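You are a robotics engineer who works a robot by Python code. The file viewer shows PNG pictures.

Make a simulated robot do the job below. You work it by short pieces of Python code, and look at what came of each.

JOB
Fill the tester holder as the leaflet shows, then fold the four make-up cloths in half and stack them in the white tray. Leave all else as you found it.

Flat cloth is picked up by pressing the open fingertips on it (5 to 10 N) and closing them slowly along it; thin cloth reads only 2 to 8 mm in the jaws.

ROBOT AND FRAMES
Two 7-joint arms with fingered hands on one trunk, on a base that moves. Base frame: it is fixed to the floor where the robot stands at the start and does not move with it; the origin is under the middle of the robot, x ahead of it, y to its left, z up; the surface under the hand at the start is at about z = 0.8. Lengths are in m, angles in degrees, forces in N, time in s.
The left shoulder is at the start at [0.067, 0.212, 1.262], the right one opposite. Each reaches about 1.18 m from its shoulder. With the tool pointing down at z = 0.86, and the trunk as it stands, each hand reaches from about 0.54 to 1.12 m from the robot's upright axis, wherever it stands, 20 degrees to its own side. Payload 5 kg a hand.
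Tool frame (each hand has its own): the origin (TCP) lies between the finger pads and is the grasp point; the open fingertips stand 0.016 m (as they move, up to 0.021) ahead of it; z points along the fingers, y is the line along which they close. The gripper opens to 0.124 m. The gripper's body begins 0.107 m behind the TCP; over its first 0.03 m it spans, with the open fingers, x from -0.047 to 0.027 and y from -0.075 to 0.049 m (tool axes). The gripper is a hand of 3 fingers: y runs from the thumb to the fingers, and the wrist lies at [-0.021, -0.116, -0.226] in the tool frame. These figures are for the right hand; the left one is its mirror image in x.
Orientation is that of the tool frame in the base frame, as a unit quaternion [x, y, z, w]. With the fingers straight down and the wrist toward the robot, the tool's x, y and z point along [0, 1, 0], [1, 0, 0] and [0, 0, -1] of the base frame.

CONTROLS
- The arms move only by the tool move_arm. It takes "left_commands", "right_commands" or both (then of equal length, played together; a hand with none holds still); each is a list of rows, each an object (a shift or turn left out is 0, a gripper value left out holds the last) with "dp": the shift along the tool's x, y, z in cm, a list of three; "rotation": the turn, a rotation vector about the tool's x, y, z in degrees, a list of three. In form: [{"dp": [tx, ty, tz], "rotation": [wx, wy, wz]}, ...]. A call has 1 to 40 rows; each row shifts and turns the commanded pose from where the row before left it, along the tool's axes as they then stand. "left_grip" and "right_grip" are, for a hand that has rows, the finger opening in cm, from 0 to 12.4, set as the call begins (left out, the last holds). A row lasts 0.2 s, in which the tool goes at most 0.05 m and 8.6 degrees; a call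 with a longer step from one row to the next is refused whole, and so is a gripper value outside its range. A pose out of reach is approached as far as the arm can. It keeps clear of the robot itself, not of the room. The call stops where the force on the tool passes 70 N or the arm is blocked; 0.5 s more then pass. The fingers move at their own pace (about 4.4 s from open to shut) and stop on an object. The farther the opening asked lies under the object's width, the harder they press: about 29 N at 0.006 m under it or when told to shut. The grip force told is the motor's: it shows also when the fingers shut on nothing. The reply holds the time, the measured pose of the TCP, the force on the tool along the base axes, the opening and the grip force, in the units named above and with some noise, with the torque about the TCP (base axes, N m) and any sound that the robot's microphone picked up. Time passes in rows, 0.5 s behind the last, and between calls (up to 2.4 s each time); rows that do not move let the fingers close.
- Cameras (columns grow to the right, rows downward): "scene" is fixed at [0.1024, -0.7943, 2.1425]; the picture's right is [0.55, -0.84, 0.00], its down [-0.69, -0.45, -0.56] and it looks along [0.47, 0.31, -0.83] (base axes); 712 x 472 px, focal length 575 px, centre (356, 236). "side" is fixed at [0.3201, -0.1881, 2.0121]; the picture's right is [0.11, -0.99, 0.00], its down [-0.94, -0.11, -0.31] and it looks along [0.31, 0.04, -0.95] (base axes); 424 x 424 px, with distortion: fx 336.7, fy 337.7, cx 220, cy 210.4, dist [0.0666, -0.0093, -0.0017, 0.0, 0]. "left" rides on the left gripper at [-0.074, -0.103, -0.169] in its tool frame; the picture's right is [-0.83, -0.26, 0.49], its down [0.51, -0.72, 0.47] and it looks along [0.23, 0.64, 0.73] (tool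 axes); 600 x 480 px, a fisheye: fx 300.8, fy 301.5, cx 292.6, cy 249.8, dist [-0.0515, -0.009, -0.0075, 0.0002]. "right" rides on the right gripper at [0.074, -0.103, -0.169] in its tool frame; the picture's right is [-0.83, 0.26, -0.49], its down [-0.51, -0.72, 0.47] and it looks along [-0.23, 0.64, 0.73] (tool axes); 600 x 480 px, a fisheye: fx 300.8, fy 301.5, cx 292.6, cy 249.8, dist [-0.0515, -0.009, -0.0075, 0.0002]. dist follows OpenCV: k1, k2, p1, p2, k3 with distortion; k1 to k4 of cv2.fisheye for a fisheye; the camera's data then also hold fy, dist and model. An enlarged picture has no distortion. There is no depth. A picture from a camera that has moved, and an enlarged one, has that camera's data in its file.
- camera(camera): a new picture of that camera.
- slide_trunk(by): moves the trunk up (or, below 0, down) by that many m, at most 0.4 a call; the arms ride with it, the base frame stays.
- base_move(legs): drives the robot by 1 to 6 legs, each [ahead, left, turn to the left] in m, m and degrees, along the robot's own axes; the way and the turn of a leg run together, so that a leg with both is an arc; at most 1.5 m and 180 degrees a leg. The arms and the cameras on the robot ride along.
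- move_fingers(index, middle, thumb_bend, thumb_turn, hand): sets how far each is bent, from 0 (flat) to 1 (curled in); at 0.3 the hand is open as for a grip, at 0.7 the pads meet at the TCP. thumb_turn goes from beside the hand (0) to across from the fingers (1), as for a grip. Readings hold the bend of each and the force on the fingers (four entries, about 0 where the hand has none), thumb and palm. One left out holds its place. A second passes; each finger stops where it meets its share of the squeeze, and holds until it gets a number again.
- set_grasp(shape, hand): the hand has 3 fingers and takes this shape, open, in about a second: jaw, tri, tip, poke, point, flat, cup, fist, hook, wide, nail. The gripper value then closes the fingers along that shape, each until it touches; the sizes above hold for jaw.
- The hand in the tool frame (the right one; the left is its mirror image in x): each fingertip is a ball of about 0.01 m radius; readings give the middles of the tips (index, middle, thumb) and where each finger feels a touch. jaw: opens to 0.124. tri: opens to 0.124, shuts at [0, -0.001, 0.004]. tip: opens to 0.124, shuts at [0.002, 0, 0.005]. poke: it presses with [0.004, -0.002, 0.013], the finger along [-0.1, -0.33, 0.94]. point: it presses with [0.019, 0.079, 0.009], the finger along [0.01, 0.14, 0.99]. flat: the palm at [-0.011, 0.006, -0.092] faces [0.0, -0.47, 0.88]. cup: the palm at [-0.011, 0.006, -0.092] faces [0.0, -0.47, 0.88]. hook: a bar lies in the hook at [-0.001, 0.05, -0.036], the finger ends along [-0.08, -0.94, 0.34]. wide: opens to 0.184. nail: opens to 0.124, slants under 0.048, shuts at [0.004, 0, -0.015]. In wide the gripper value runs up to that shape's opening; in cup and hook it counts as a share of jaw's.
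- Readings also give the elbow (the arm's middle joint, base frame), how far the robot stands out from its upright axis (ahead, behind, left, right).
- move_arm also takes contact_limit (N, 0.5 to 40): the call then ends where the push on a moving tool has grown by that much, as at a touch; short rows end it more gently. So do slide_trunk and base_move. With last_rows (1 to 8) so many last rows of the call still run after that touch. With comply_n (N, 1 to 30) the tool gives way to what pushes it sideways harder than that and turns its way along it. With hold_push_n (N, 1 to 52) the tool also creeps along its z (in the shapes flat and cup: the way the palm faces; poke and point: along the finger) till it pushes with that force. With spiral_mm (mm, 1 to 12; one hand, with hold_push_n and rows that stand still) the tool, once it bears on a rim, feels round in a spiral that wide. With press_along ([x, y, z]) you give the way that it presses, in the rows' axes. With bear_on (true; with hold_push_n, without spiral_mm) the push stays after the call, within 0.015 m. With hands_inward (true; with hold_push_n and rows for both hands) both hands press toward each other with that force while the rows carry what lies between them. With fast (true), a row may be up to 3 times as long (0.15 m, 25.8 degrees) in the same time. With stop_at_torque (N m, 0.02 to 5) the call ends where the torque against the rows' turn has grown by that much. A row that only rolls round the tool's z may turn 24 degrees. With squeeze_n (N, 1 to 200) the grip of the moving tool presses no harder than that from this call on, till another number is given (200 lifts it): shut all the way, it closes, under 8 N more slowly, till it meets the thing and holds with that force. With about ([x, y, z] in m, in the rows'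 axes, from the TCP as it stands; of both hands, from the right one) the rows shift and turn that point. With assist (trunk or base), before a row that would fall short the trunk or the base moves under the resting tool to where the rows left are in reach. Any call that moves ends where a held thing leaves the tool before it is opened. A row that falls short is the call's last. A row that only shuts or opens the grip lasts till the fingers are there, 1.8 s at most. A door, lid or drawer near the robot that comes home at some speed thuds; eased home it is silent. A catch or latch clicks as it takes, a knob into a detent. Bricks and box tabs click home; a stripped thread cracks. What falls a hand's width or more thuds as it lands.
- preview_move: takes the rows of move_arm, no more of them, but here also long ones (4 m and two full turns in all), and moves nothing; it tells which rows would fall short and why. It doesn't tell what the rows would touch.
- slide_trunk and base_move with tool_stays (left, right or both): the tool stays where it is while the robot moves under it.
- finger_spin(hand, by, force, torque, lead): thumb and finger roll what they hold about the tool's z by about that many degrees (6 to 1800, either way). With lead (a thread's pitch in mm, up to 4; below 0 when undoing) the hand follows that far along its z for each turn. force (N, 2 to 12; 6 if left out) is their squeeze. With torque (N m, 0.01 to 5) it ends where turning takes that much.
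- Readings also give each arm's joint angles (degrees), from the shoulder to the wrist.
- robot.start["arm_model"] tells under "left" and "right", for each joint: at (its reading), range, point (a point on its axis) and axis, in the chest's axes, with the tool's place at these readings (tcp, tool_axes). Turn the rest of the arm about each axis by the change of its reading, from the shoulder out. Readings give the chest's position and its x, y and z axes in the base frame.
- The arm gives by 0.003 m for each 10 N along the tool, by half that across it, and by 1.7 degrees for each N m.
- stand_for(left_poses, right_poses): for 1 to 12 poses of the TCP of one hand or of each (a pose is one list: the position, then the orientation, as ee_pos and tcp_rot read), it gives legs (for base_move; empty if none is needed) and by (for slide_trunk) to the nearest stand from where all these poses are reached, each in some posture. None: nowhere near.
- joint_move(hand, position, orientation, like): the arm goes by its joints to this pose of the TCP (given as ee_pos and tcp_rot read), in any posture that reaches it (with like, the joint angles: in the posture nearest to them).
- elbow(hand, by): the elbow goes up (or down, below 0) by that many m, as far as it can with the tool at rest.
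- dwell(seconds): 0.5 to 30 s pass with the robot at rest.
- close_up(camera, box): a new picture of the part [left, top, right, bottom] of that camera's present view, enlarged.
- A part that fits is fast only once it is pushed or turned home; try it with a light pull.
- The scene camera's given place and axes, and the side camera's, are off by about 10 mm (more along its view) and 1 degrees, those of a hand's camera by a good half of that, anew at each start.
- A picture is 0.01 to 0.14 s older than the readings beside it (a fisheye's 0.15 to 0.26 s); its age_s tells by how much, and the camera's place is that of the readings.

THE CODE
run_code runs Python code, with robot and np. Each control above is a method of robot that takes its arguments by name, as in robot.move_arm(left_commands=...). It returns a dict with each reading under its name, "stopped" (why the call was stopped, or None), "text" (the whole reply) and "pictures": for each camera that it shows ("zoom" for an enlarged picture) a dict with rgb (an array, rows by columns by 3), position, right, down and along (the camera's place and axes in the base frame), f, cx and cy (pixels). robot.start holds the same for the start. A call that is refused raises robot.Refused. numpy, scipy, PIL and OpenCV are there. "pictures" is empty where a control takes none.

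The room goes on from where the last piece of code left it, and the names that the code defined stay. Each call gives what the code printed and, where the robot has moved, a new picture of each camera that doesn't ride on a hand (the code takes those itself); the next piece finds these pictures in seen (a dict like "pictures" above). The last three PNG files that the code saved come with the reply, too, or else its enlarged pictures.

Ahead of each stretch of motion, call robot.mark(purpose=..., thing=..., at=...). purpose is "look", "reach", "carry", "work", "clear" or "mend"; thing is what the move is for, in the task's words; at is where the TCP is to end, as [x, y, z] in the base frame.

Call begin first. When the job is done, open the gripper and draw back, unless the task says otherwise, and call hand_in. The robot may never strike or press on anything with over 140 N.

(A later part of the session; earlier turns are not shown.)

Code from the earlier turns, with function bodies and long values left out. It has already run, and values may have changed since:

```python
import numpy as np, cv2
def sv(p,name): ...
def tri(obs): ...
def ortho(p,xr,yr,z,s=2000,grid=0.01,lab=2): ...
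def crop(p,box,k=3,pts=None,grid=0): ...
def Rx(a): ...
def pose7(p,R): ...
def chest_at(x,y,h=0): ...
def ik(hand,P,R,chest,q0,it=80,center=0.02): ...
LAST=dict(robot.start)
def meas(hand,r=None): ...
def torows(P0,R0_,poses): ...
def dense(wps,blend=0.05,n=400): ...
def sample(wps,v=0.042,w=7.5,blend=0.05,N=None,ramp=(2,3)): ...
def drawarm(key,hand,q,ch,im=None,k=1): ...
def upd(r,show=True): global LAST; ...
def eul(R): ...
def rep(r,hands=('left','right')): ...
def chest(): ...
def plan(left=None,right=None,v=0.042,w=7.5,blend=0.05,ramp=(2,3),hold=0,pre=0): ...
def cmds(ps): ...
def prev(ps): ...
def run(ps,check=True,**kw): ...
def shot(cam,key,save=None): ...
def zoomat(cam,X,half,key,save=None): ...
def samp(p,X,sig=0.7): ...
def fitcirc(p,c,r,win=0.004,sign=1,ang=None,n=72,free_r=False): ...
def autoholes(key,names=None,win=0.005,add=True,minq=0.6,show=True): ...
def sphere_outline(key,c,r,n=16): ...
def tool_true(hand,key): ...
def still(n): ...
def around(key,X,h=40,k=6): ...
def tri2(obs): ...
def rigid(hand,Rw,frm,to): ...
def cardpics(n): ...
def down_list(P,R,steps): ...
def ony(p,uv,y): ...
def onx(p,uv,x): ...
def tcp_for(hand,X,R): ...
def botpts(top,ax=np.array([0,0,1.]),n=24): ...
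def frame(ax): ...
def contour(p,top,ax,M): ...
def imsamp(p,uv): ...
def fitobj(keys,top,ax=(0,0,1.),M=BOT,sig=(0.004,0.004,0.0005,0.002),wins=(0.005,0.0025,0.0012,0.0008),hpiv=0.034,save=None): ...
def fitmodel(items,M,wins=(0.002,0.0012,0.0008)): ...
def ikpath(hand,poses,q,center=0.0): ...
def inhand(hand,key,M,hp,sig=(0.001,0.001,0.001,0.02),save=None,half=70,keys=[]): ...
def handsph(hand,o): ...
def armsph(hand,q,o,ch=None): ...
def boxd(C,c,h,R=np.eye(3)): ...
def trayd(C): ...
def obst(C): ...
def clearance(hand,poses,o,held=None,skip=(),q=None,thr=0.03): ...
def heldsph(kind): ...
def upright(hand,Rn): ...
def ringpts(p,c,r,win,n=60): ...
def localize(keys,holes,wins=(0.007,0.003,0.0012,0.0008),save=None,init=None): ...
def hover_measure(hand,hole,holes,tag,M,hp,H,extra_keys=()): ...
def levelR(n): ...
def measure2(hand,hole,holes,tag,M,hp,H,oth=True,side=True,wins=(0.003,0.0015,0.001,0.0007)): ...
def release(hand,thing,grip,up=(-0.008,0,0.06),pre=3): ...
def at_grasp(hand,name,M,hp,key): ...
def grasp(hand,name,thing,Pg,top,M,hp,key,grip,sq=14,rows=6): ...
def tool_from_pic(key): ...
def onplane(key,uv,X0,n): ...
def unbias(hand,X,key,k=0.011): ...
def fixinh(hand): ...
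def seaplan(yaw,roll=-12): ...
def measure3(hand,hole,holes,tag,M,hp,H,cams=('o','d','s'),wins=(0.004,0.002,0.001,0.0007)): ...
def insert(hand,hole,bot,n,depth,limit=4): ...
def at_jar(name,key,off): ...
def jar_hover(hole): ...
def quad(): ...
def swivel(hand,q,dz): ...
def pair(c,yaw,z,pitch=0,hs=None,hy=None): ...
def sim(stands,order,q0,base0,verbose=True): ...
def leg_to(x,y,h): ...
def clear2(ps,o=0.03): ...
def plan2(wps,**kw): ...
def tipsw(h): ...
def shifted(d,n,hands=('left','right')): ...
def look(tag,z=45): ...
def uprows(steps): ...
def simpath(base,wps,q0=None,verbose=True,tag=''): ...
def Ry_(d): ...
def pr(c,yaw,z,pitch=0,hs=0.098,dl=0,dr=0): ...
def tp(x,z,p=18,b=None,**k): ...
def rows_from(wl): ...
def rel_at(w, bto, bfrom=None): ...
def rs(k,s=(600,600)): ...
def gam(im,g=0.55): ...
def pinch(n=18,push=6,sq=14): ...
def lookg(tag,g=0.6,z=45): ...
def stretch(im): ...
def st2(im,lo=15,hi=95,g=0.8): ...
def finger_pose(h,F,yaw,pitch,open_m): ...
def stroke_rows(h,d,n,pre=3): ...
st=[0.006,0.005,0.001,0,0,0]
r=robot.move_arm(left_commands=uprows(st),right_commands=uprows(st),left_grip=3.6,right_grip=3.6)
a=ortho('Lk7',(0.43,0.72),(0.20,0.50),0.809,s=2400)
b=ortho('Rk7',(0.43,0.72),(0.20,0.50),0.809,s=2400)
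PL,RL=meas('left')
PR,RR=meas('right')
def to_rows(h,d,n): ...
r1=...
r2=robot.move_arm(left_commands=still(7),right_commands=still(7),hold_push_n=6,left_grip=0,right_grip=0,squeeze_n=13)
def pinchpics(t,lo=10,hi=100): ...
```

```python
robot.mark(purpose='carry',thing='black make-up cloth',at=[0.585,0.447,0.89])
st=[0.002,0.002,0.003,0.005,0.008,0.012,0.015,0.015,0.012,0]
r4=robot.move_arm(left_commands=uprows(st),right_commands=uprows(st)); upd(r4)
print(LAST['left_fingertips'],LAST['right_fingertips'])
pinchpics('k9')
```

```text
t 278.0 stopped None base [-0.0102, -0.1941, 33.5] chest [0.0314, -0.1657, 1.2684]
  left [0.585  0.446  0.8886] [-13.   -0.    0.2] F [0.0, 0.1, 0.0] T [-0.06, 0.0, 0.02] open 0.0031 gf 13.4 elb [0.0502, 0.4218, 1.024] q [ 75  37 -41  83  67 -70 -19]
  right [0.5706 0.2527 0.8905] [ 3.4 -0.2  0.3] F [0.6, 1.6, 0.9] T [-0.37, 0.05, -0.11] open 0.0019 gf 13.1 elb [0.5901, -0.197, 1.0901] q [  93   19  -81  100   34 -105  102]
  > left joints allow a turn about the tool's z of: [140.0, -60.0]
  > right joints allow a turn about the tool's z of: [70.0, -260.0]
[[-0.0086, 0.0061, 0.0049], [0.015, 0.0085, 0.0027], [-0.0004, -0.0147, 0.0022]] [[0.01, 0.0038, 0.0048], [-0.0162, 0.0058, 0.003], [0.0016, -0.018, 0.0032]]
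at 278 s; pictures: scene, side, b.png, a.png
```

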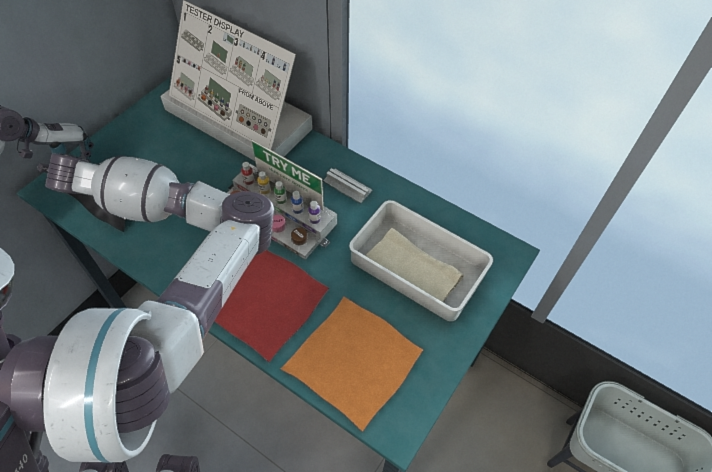

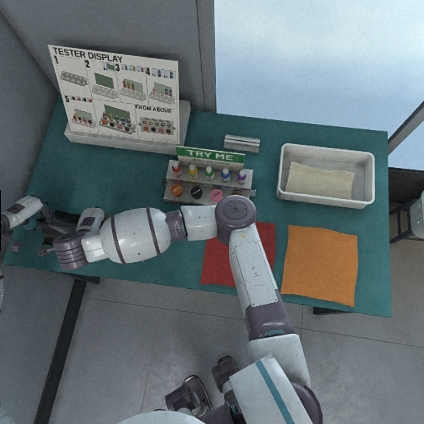

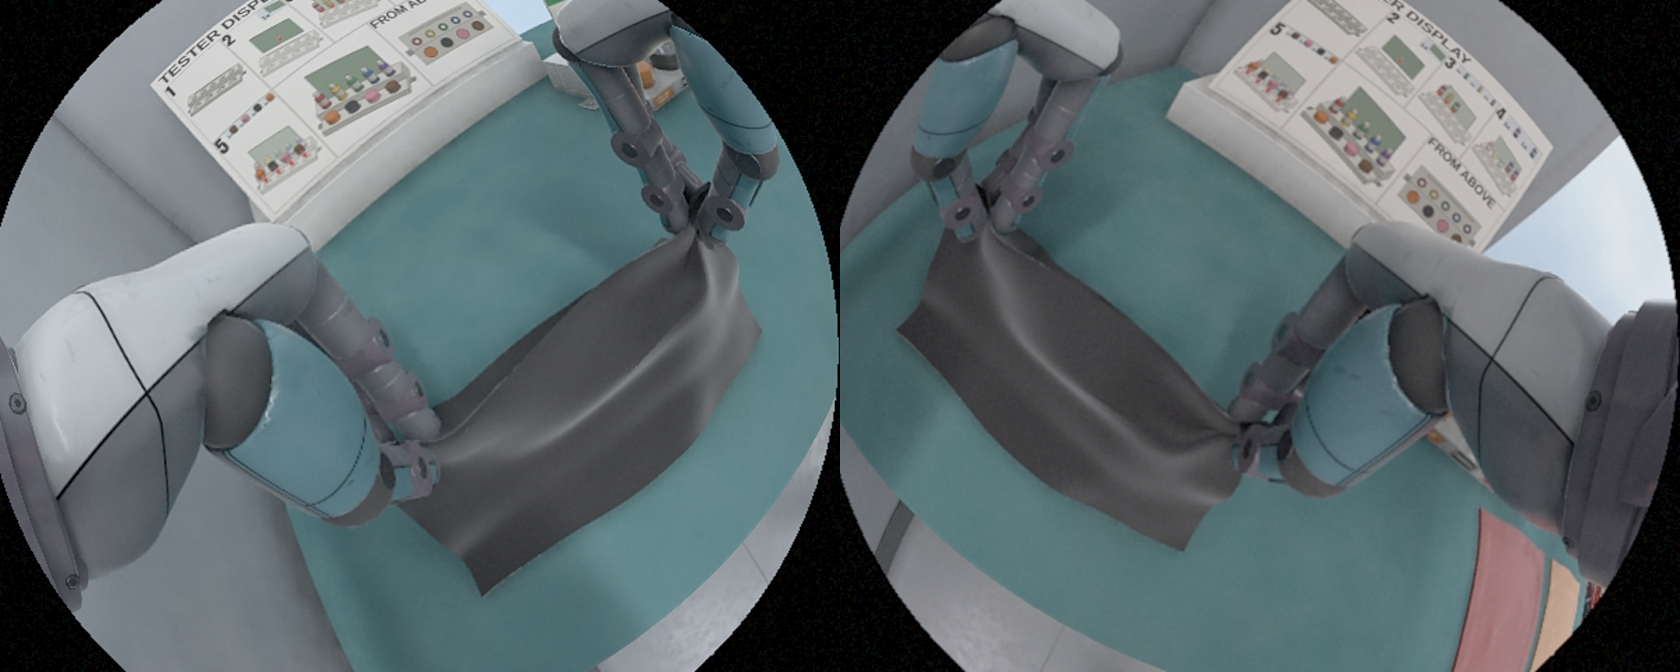

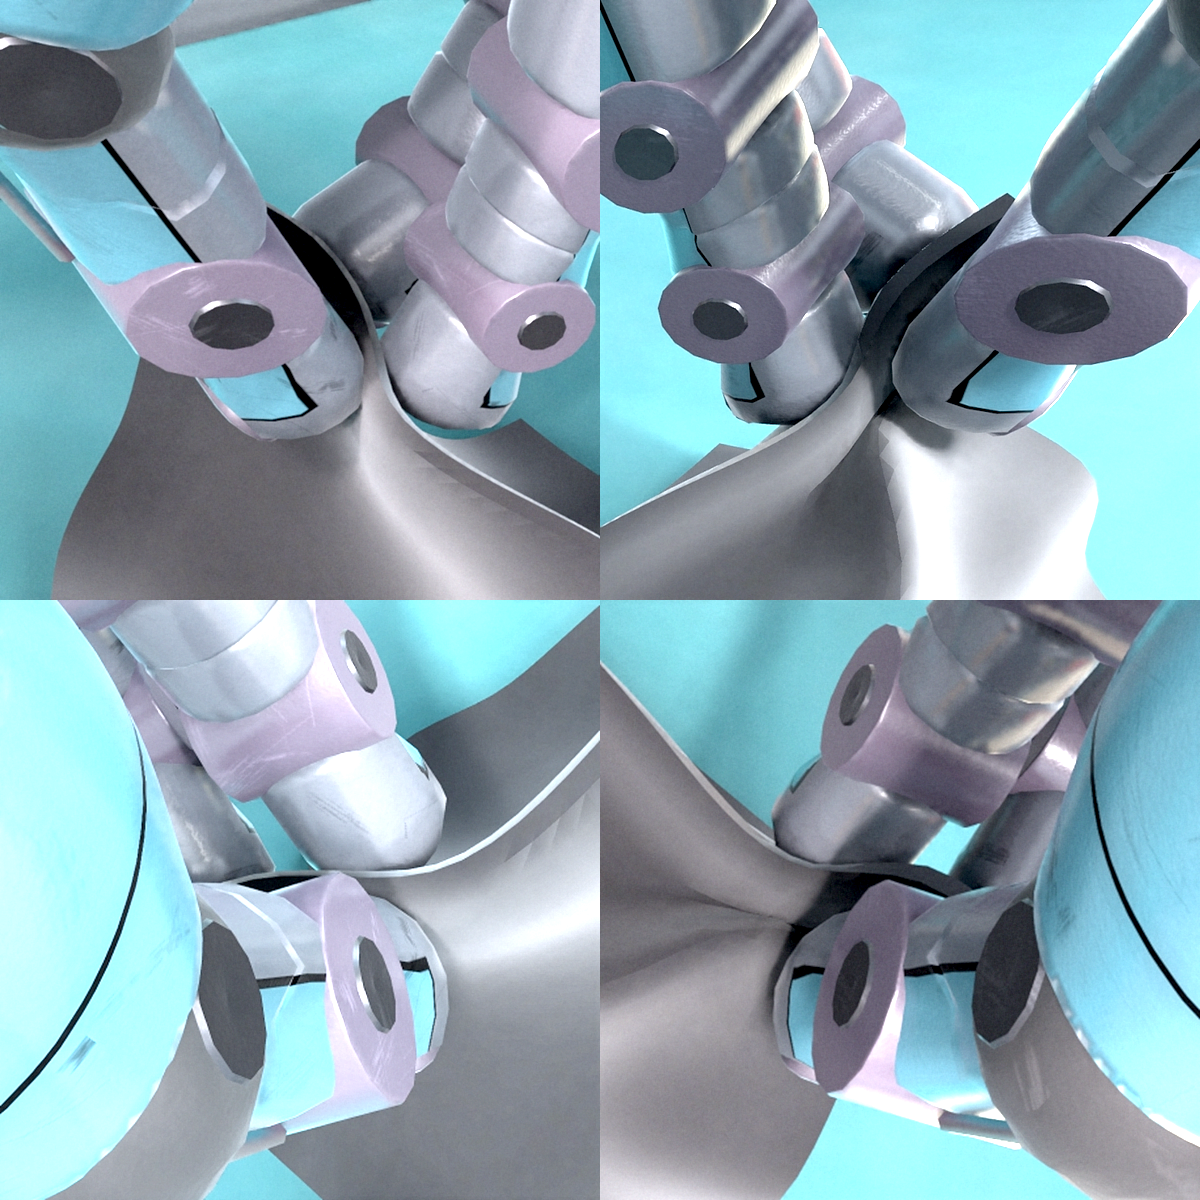

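```python
robot.mark(purpose='carry',thing='black make-up cloth',at=[0.55,0.335,1.02])
w1=pr((0.577,0.3495),-4.7,0.965,-2,hs=0.0985); w1['b']=0.04
ps=plan2([w1,pr((0.562,0.27),2,1.02,-5,hs=0.099)],v=0.028,hold=2)
clear2(ps,0.005)
r=run(ps)
pinchpics('k10')
zoomat('side',np.array([0.56,0.27,0.97]),60,'n5'); sv(st2(rs('n5',(800,800)),5,130),'c.png')
```

```text
{'wall': 0.07, 'arms': 0.036, 'err': 0.0, 'lim': 2.456} {} L [ 77  41 -38 104  62 -75   4] R [ 100   28  -77  118   38 -113   97]
preview 11 rows: every row is in reach
t 280.6 stopped None base [-0.0102, -0.1941, 33.5] chest [0.0316, -0.1654, 1.2688]
  left [0.5587 0.3686 1.0192] [-5.9  0.8 -4.7] F [0.3, -0.5, -0.6] T [-0.1, 0.0, 0.0] open 0.0031 gf 12.9 elb [0.0281, 0.4401, 1.0462] q [ 76  41 -38 104  61 -76   4]
  right [0.5657 0.1717 1.0191] [10.1 -0.7 -4.9] F [0.5, 2.2, 0.6] T [-0.34, 0.04, -0.12] open 0.0019 gf 13.3 elb [0.637, -0.266, 1.24] q [ 113   29  -91  118   48 -104  106]
  > left_mean force: [0.21, -0.55, -0.17]
  > right_mean force: [0.38, 2.15, 0.57]
  > left joints allow a turn about the tool's z of: [180.0, -80.0]
  > right joints allow a turn about the tool's z of: [60.0, -270.0]
at 282 s; pictures: scene, side, b.png, a.png, c.png
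```

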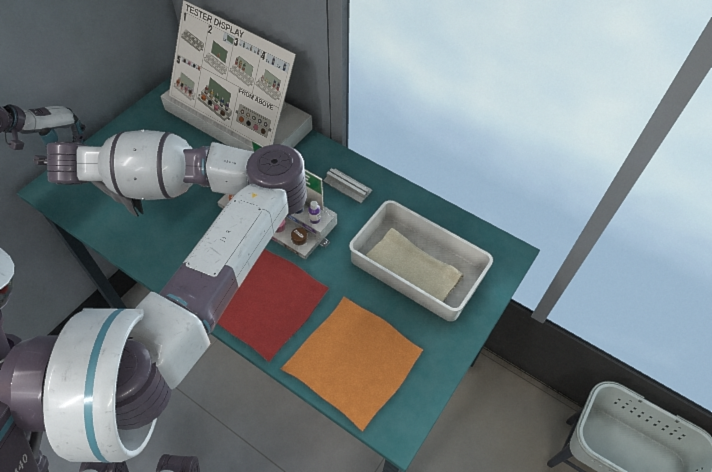

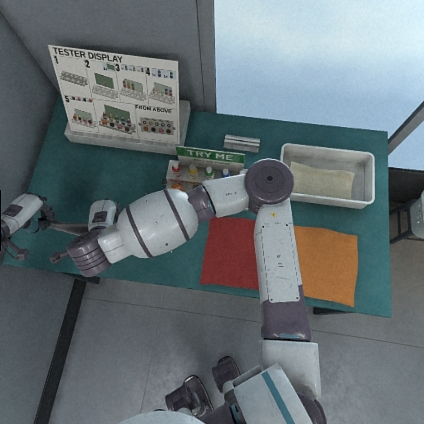

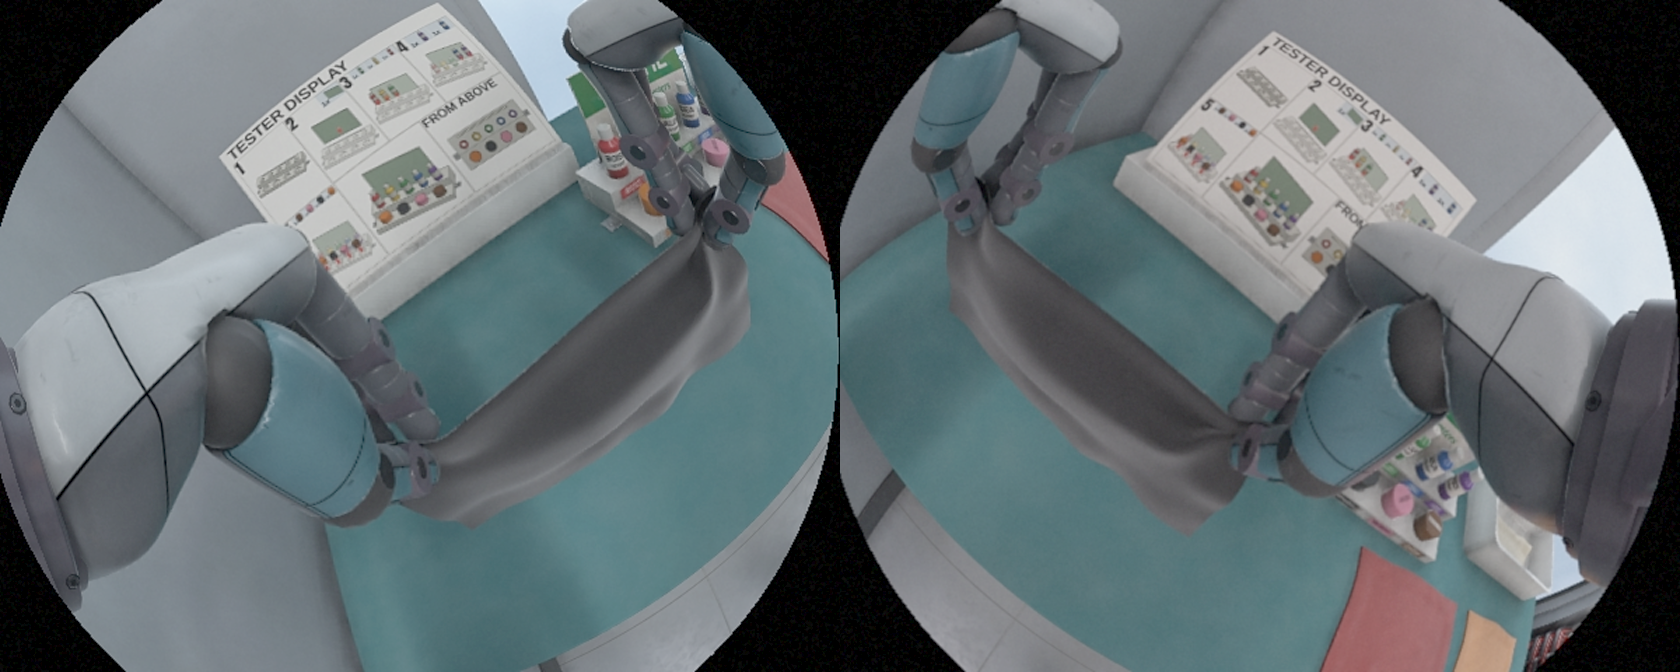

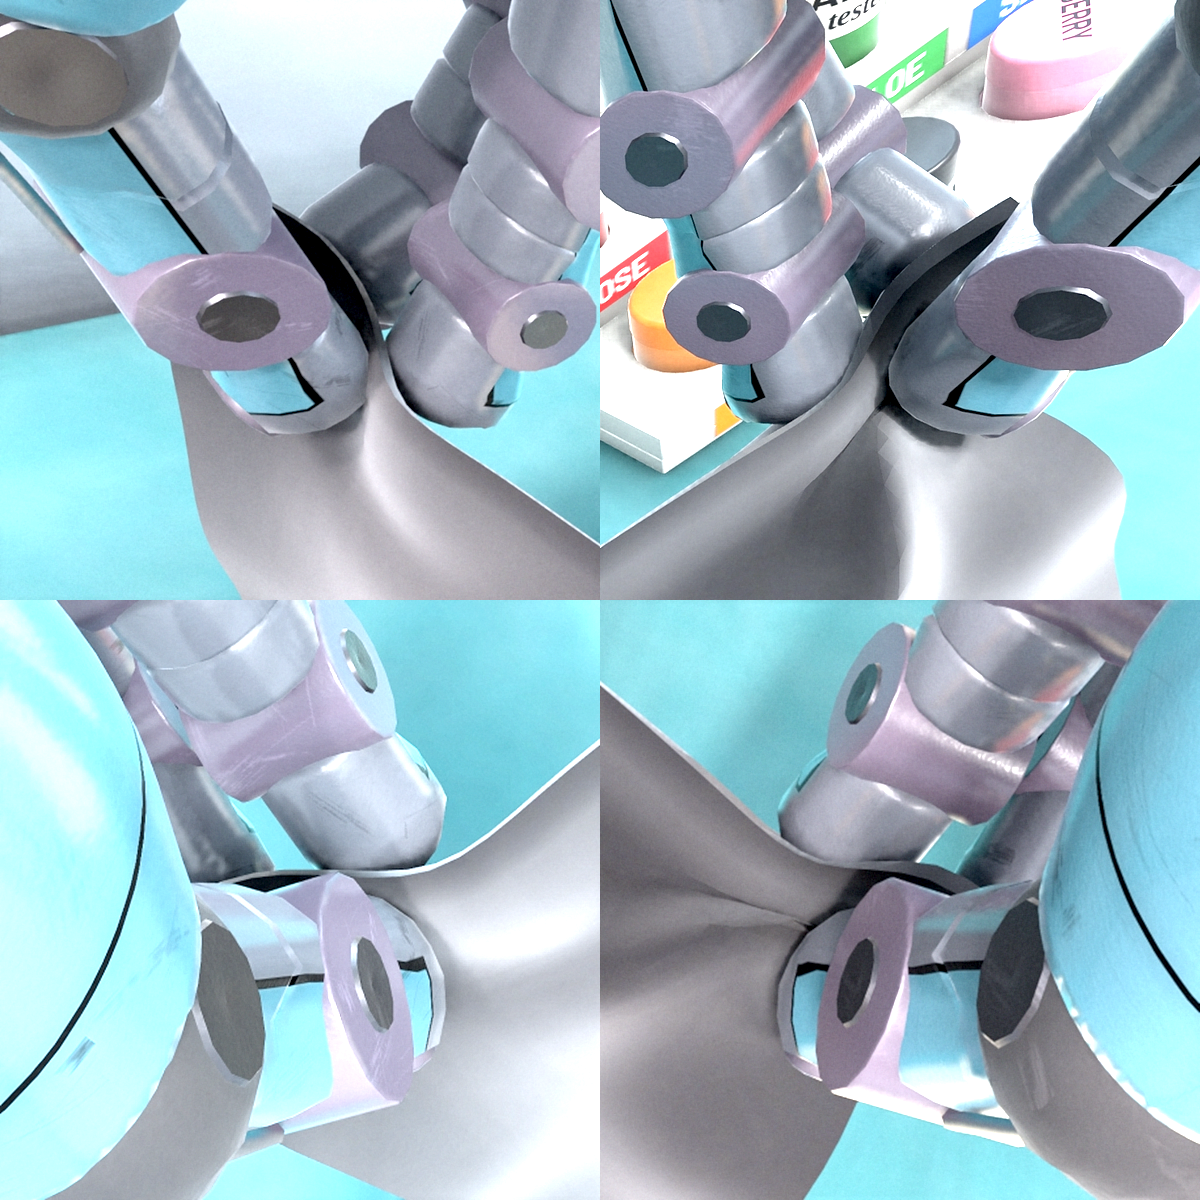

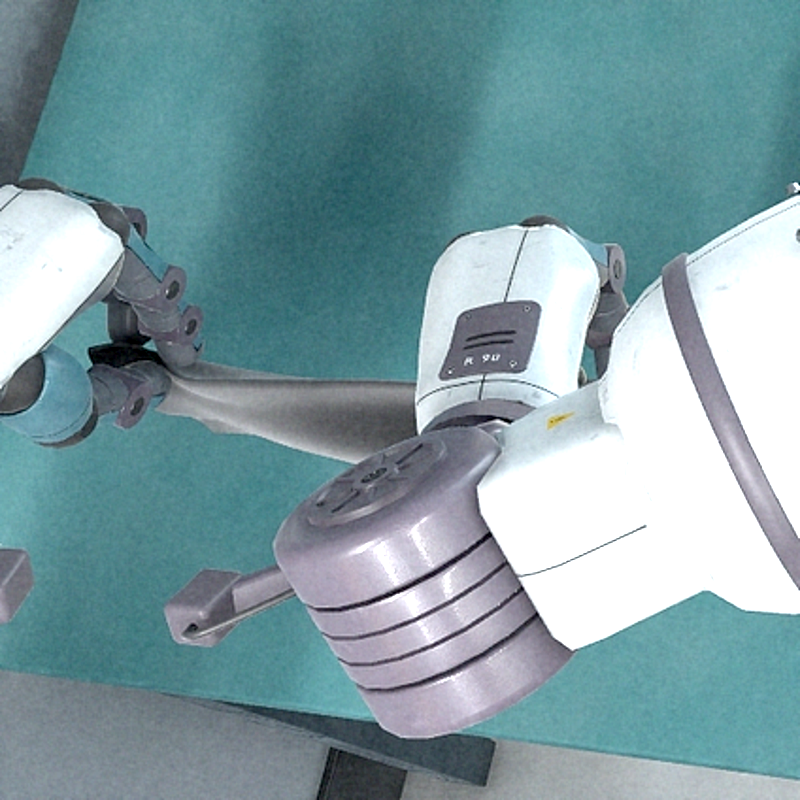

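```python
print(tri([('Lk10',(472/1.4,527/1.4)),('Rk10',(113/1.4,312/1.4))]),tri([('Lk10',(750/1.4,328/1.4)),('Rk10',(352/1.4,533/1.4))]))
robot.mark(purpose='carry',thing='black make-up cloth',at=[0.81,-0.412,0.92])
upd(robot.base_move(legs=[leg_to(-0.01,-0.35,0)]))
K=dict(hs=0.101)
w1=pr([0.715,-0.44],-8,1.0,6,hs=0.1); w1['b']=0.05
ps=plan2([w1,tp(0.735,0.95,15,0.025,**K),tp(0.792,0.934,18,0.02,**K),tp(0.806,0.92,18,**K)],v=0.026,hold=2)
clear2(ps,0.005); prev(ps)
```

```text
[0.5496 0.391  0.9002] [0.5264 0.1514 0.9322]
t 283.8 stopped None base [-0.0104, -0.3528, -0.5] chest [0.0396, -0.3494, 1.2691]
  left [ 0.7747 -0.1964  1.0192] [-39.5   0.7  -4.8] F [-0.2, -0.6, -0.2] T [-0.07, 0.07, 0.0] open 0.0031 gf 13.3 elb [0.372, 0.155, 1.0459] q [ 76  41 -38 104  61 -76   4]
  right [ 0.6707 -0.3647  1.0194] [-23.5  -0.8  -5.2] F [1.9, 2.2, 0.6] T [-0.27, 0.24, -0.12] open 0.0007 gf 13.0 elb [0.4889, -0.7689, 1.241] q [ 113   29  -91  118   47 -104  106]
{'wall': 0.405, 'arms': 0.032, 'err': 0.0, 'lim': 12.143} {('l', 'tray'): (0.024, 'hand', 15), ('r', 'tray'): (0.024, 'hand', 15)} L [ 85  12 -52  79  42 -94  39] R [108  48 -90  86  77 -67  35]
preview 18 rows: every row is in reach
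at 284 s; pictures: scene, side
```

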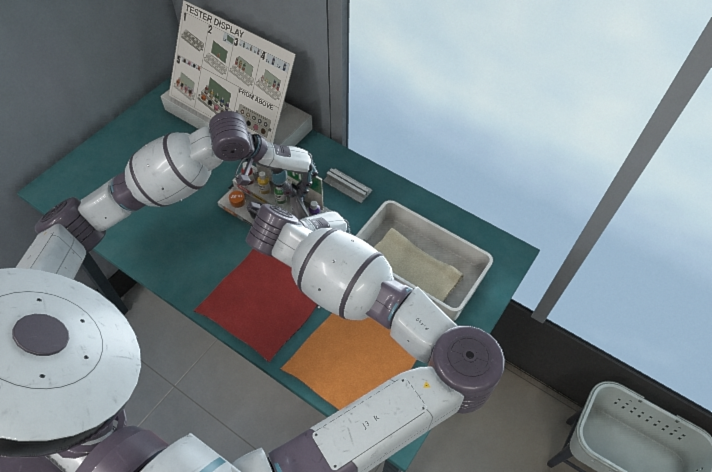

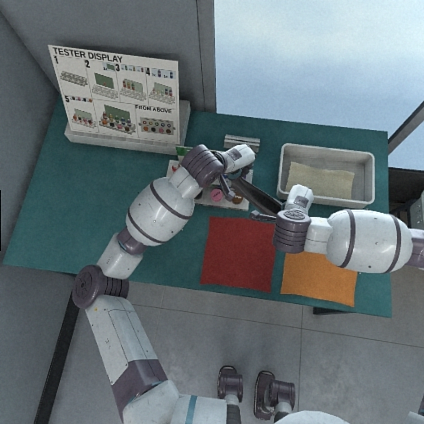

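```python
print(LAST['left_fingertips'],LAST['right_fingertips'])
pinchpics('k11')
```

```text
[[-0.0086, 0.0061, 0.0049], [0.0149, 0.0083, 0.0032], [-0.0004, -0.0151, 0.0028]] [[0.01, 0.0038, 0.0048], [-0.0161, 0.0061, 0.0041], [-0.0016, -0.0163, 0.0033]]
at 286 s; pictures: b.png, a.png
```

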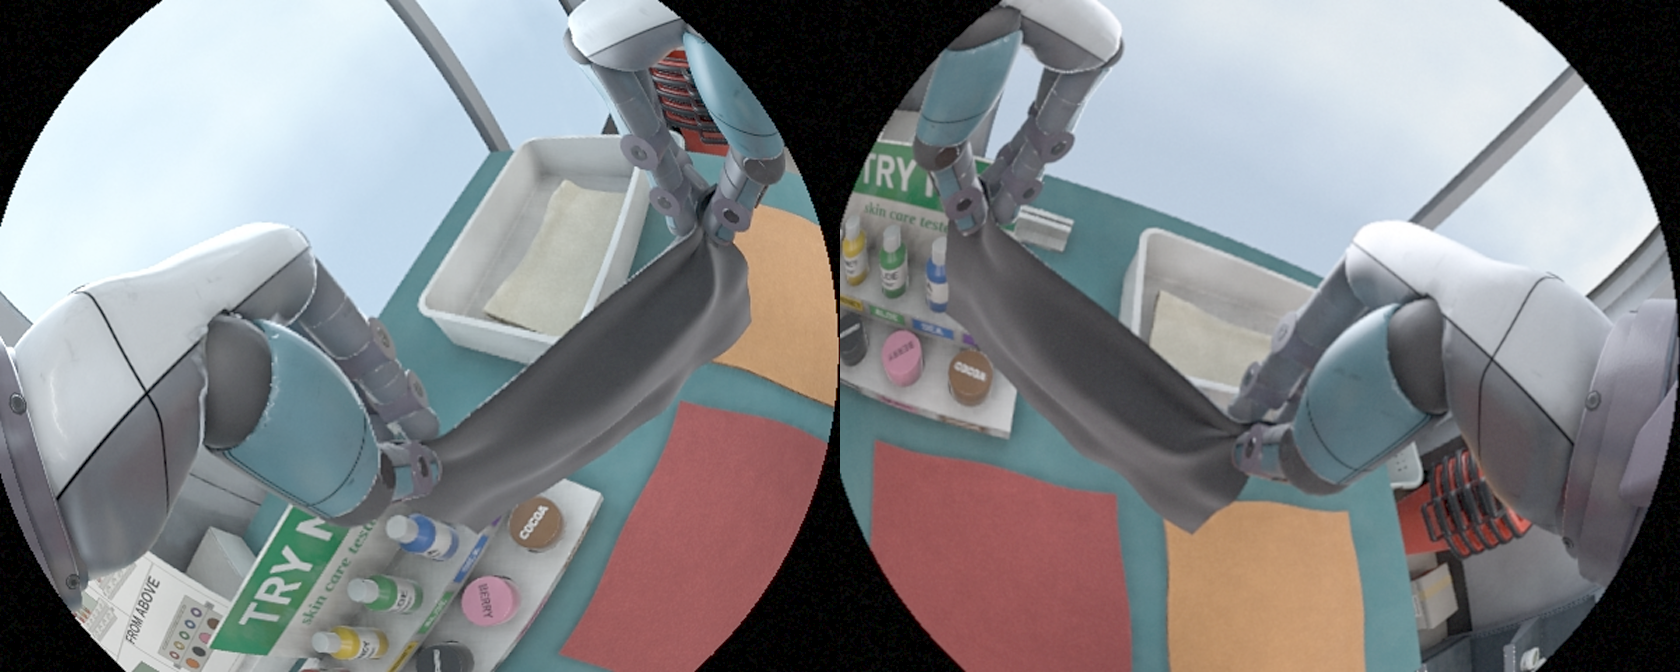

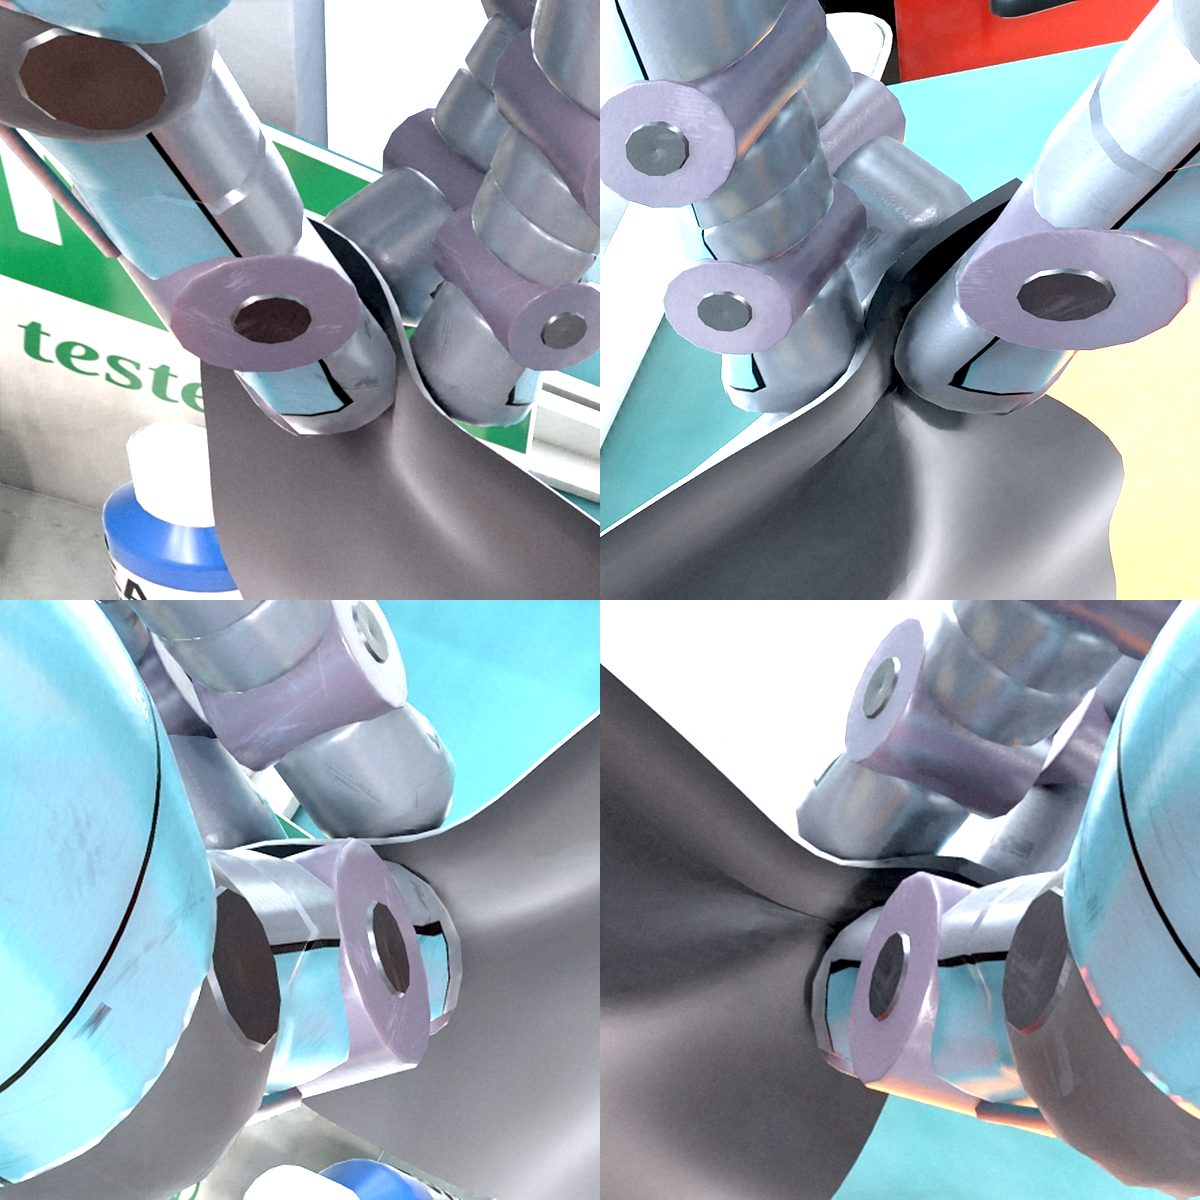

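```python
K=dict(hs=0.098)
w1=pr([0.712,-0.44],-8,1.005,6,hs=0.098); w1['b']=0.05
ps=plan2([w1,tp(0.733,0.952,15,0.025,**K),tp(0.792,0.934,18,0.02,**K),tp(0.808,0.918,18,**K)],v=0.024,hold=1)
r=run(ps)
print(LAST['left_fingertips'],LAST['right_fingertips'])
lookg('k12')
zoomat('side',np.array([0.82,-0.51,0.88]),75,'n5'); sv(gam(rs('n5',(800,800)),0.7),'c.png')
```

```text
preview 18 rows: every row is in reach
t 290.5 stopped None base [-0.0098, -0.35, -0.6] chest [0.0395, -0.3518, 1.2688]
  left [ 0.8106 -0.4148  0.9179] [-9.1 -2.2 17.7] F [0.9, -0.8, 0.2] T [0.03, 0.16, 0.0] open 0.0 gf 13.2 elb [0.4791, -0.073, 1.039] q [ 85  12 -52  78  41 -94  39]
  right [ 0.8058 -0.6104  0.9186] [ 6.2  2.3 18. ] F [0.7, 1.4, 0.5] T [-0.27, 0.13, -0.02] open 0.0007 gf 13.2 elb [0.403, -0.8919, 1.2122] q [107  47 -89  86  76 -68  35]
  > left joints allow a turn about the tool's z of: [100.0, -110.0]
  > right joints allow a turn about the tool's z of: [140.0, -110.0]
[[-0.0083, 0.0049, 0.0052], [0.0162, 0.0068, 0.0037], [0.0011, -0.0157, 0.0035]] [[0.01, 0.0038, 0.0048], [-0.0157, 0.0049, 0.0029], [-0.0001, -0.0167, 0.0024]]
at 291 s; pictures: scene, side, b.png, a.png, c.png
```

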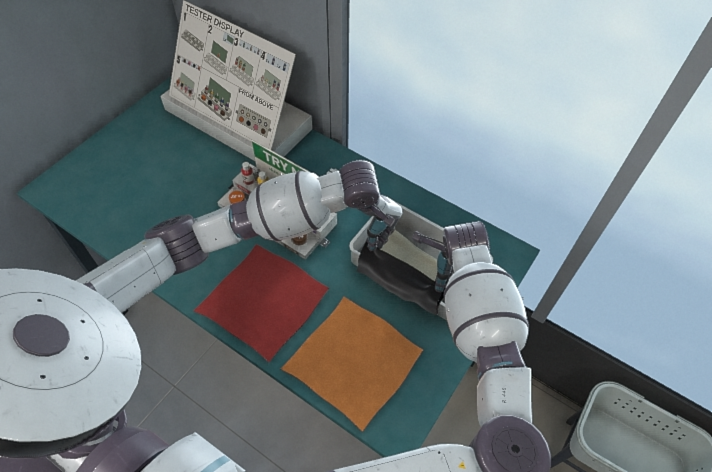

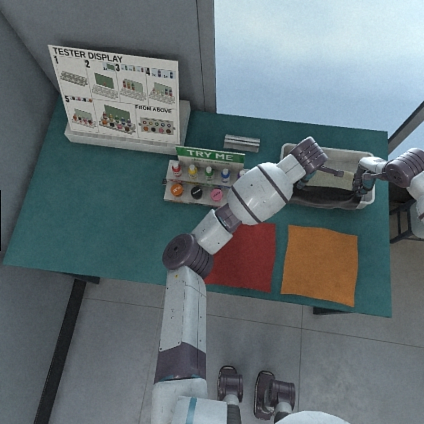

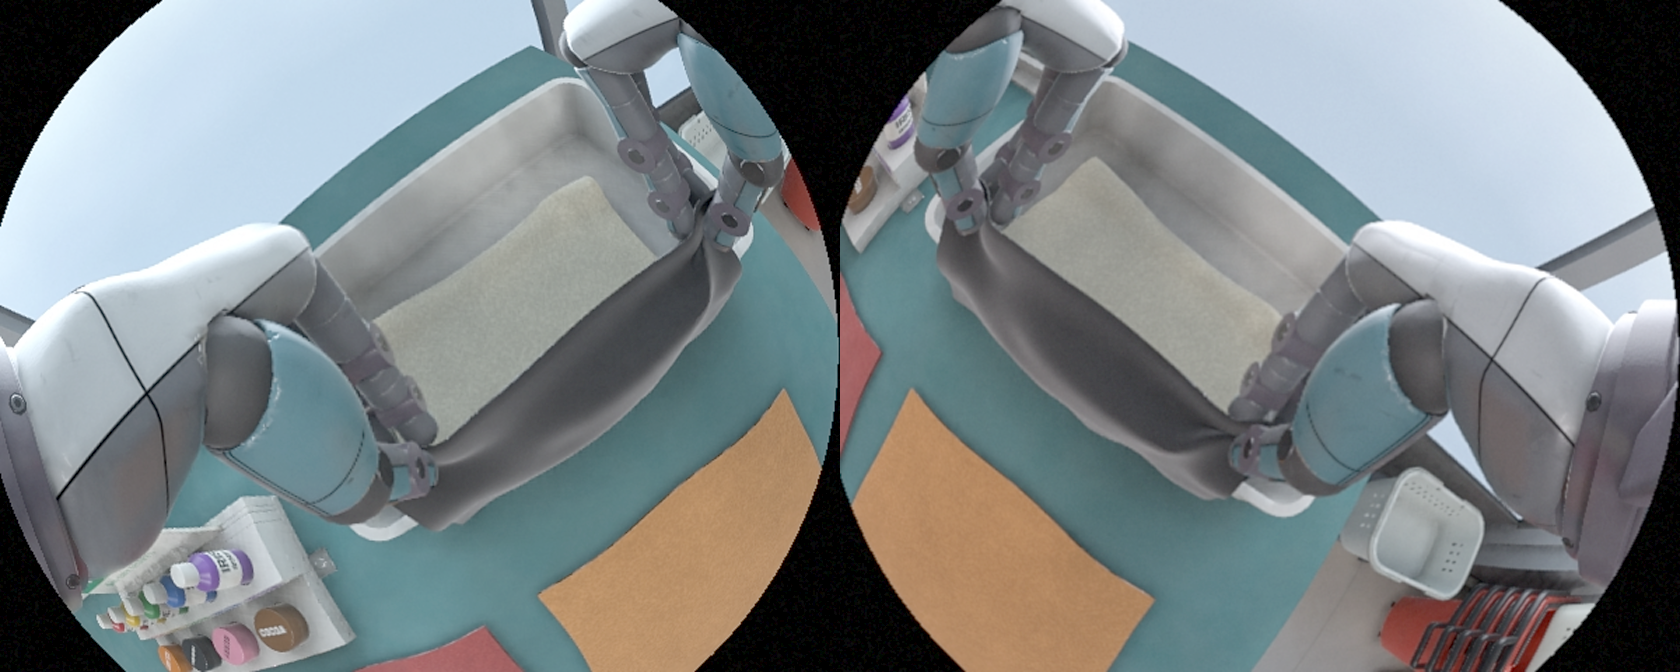

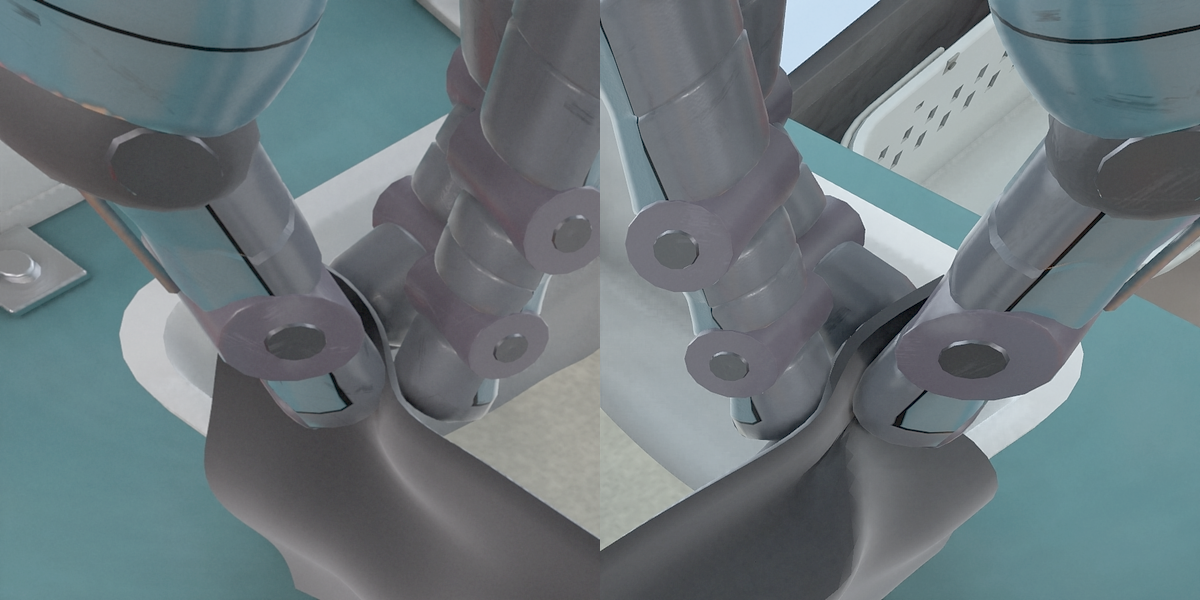

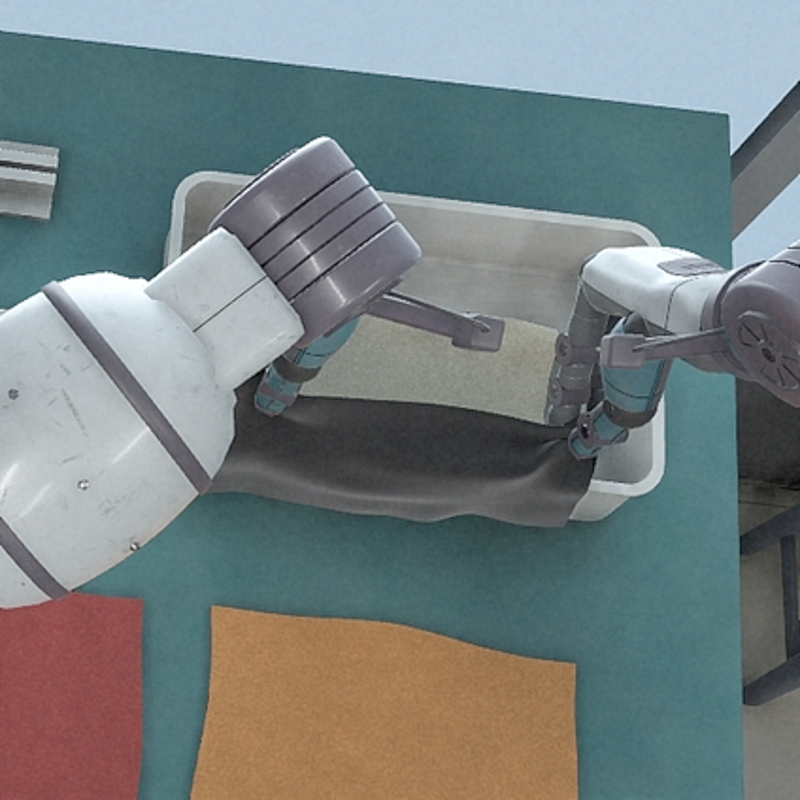

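```python
TY=-0.509
robot.mark(purpose='carry',thing='black make-up cloth',at=[0.897,-0.411,0.86])
ps=plan2([tp(0.832,0.893,18,0.01,**K),tp(0.858,0.870,17,0.01,**K),tp(0.895,0.860,12,**K)],v=0.011,hold=2)
r=run(ps)
print(LAST['left_fingertips'],LAST['right_fingertips'])
lookg('k13')
def orth2(t,z=0.83,name='c.png',g=0.6):
    c=ortho('L'+t,(0.76,0.98),(-0.68,-0.34),z,s=2200); d=ortho('R'+t,(0.76,0.98),(-0.68,-0.34),z,s=2200)
    sv(gam(np.hstack([c,d]),g),name)
orth2('k13')
```

```text
preview 15 rows: every row is in reach
t 293.8 stopped None base [-0.0098, -0.35, -0.6] chest [0.0396, -0.3518, 1.2686]
  left [ 0.8977 -0.4119  0.86  ] [-9.4 -1.7 11.8] F [0.3, -0.8, -0.1] T [0.02, 0.05, 0.02] open 0.0 gf 12.9 elb [0.486, -0.1071, 1.043] q [ 86   8 -53  62  37 -78  32]
  right [ 0.8926 -0.6077  0.8596] [ 6.2  1.9 11.7] F [0.8, 1.3, 0.7] T [-0.26, 0.17, -0.02] open 0.0007 gf 13.0 elb [0.4392, -0.8412, 1.181] q [104  39 -90  71  73 -57  30]
  > left_mean force: [0.74, -0.82, 0.02]
  > right_mean force: [0.79, 1.18, 0.6]
  > left joints allow a turn about the tool's z of: [70.0, -80.0]
  > right joints allow a turn about the tool's z of: [100.0, -70.0]
[[-0.0083, 0.0049, 0.0052], [0.0158, 0.0065, 0.0045], [0.0011, -0.0157, 0.0035]] [[0.01, 0.0038, 0.0048], [-0.0145, 0.0056, 0.0039], [-0.0001, -0.0167, 0.0024]]
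at 294 s; pictures: scene, side, b.png, a.png, c.png
```

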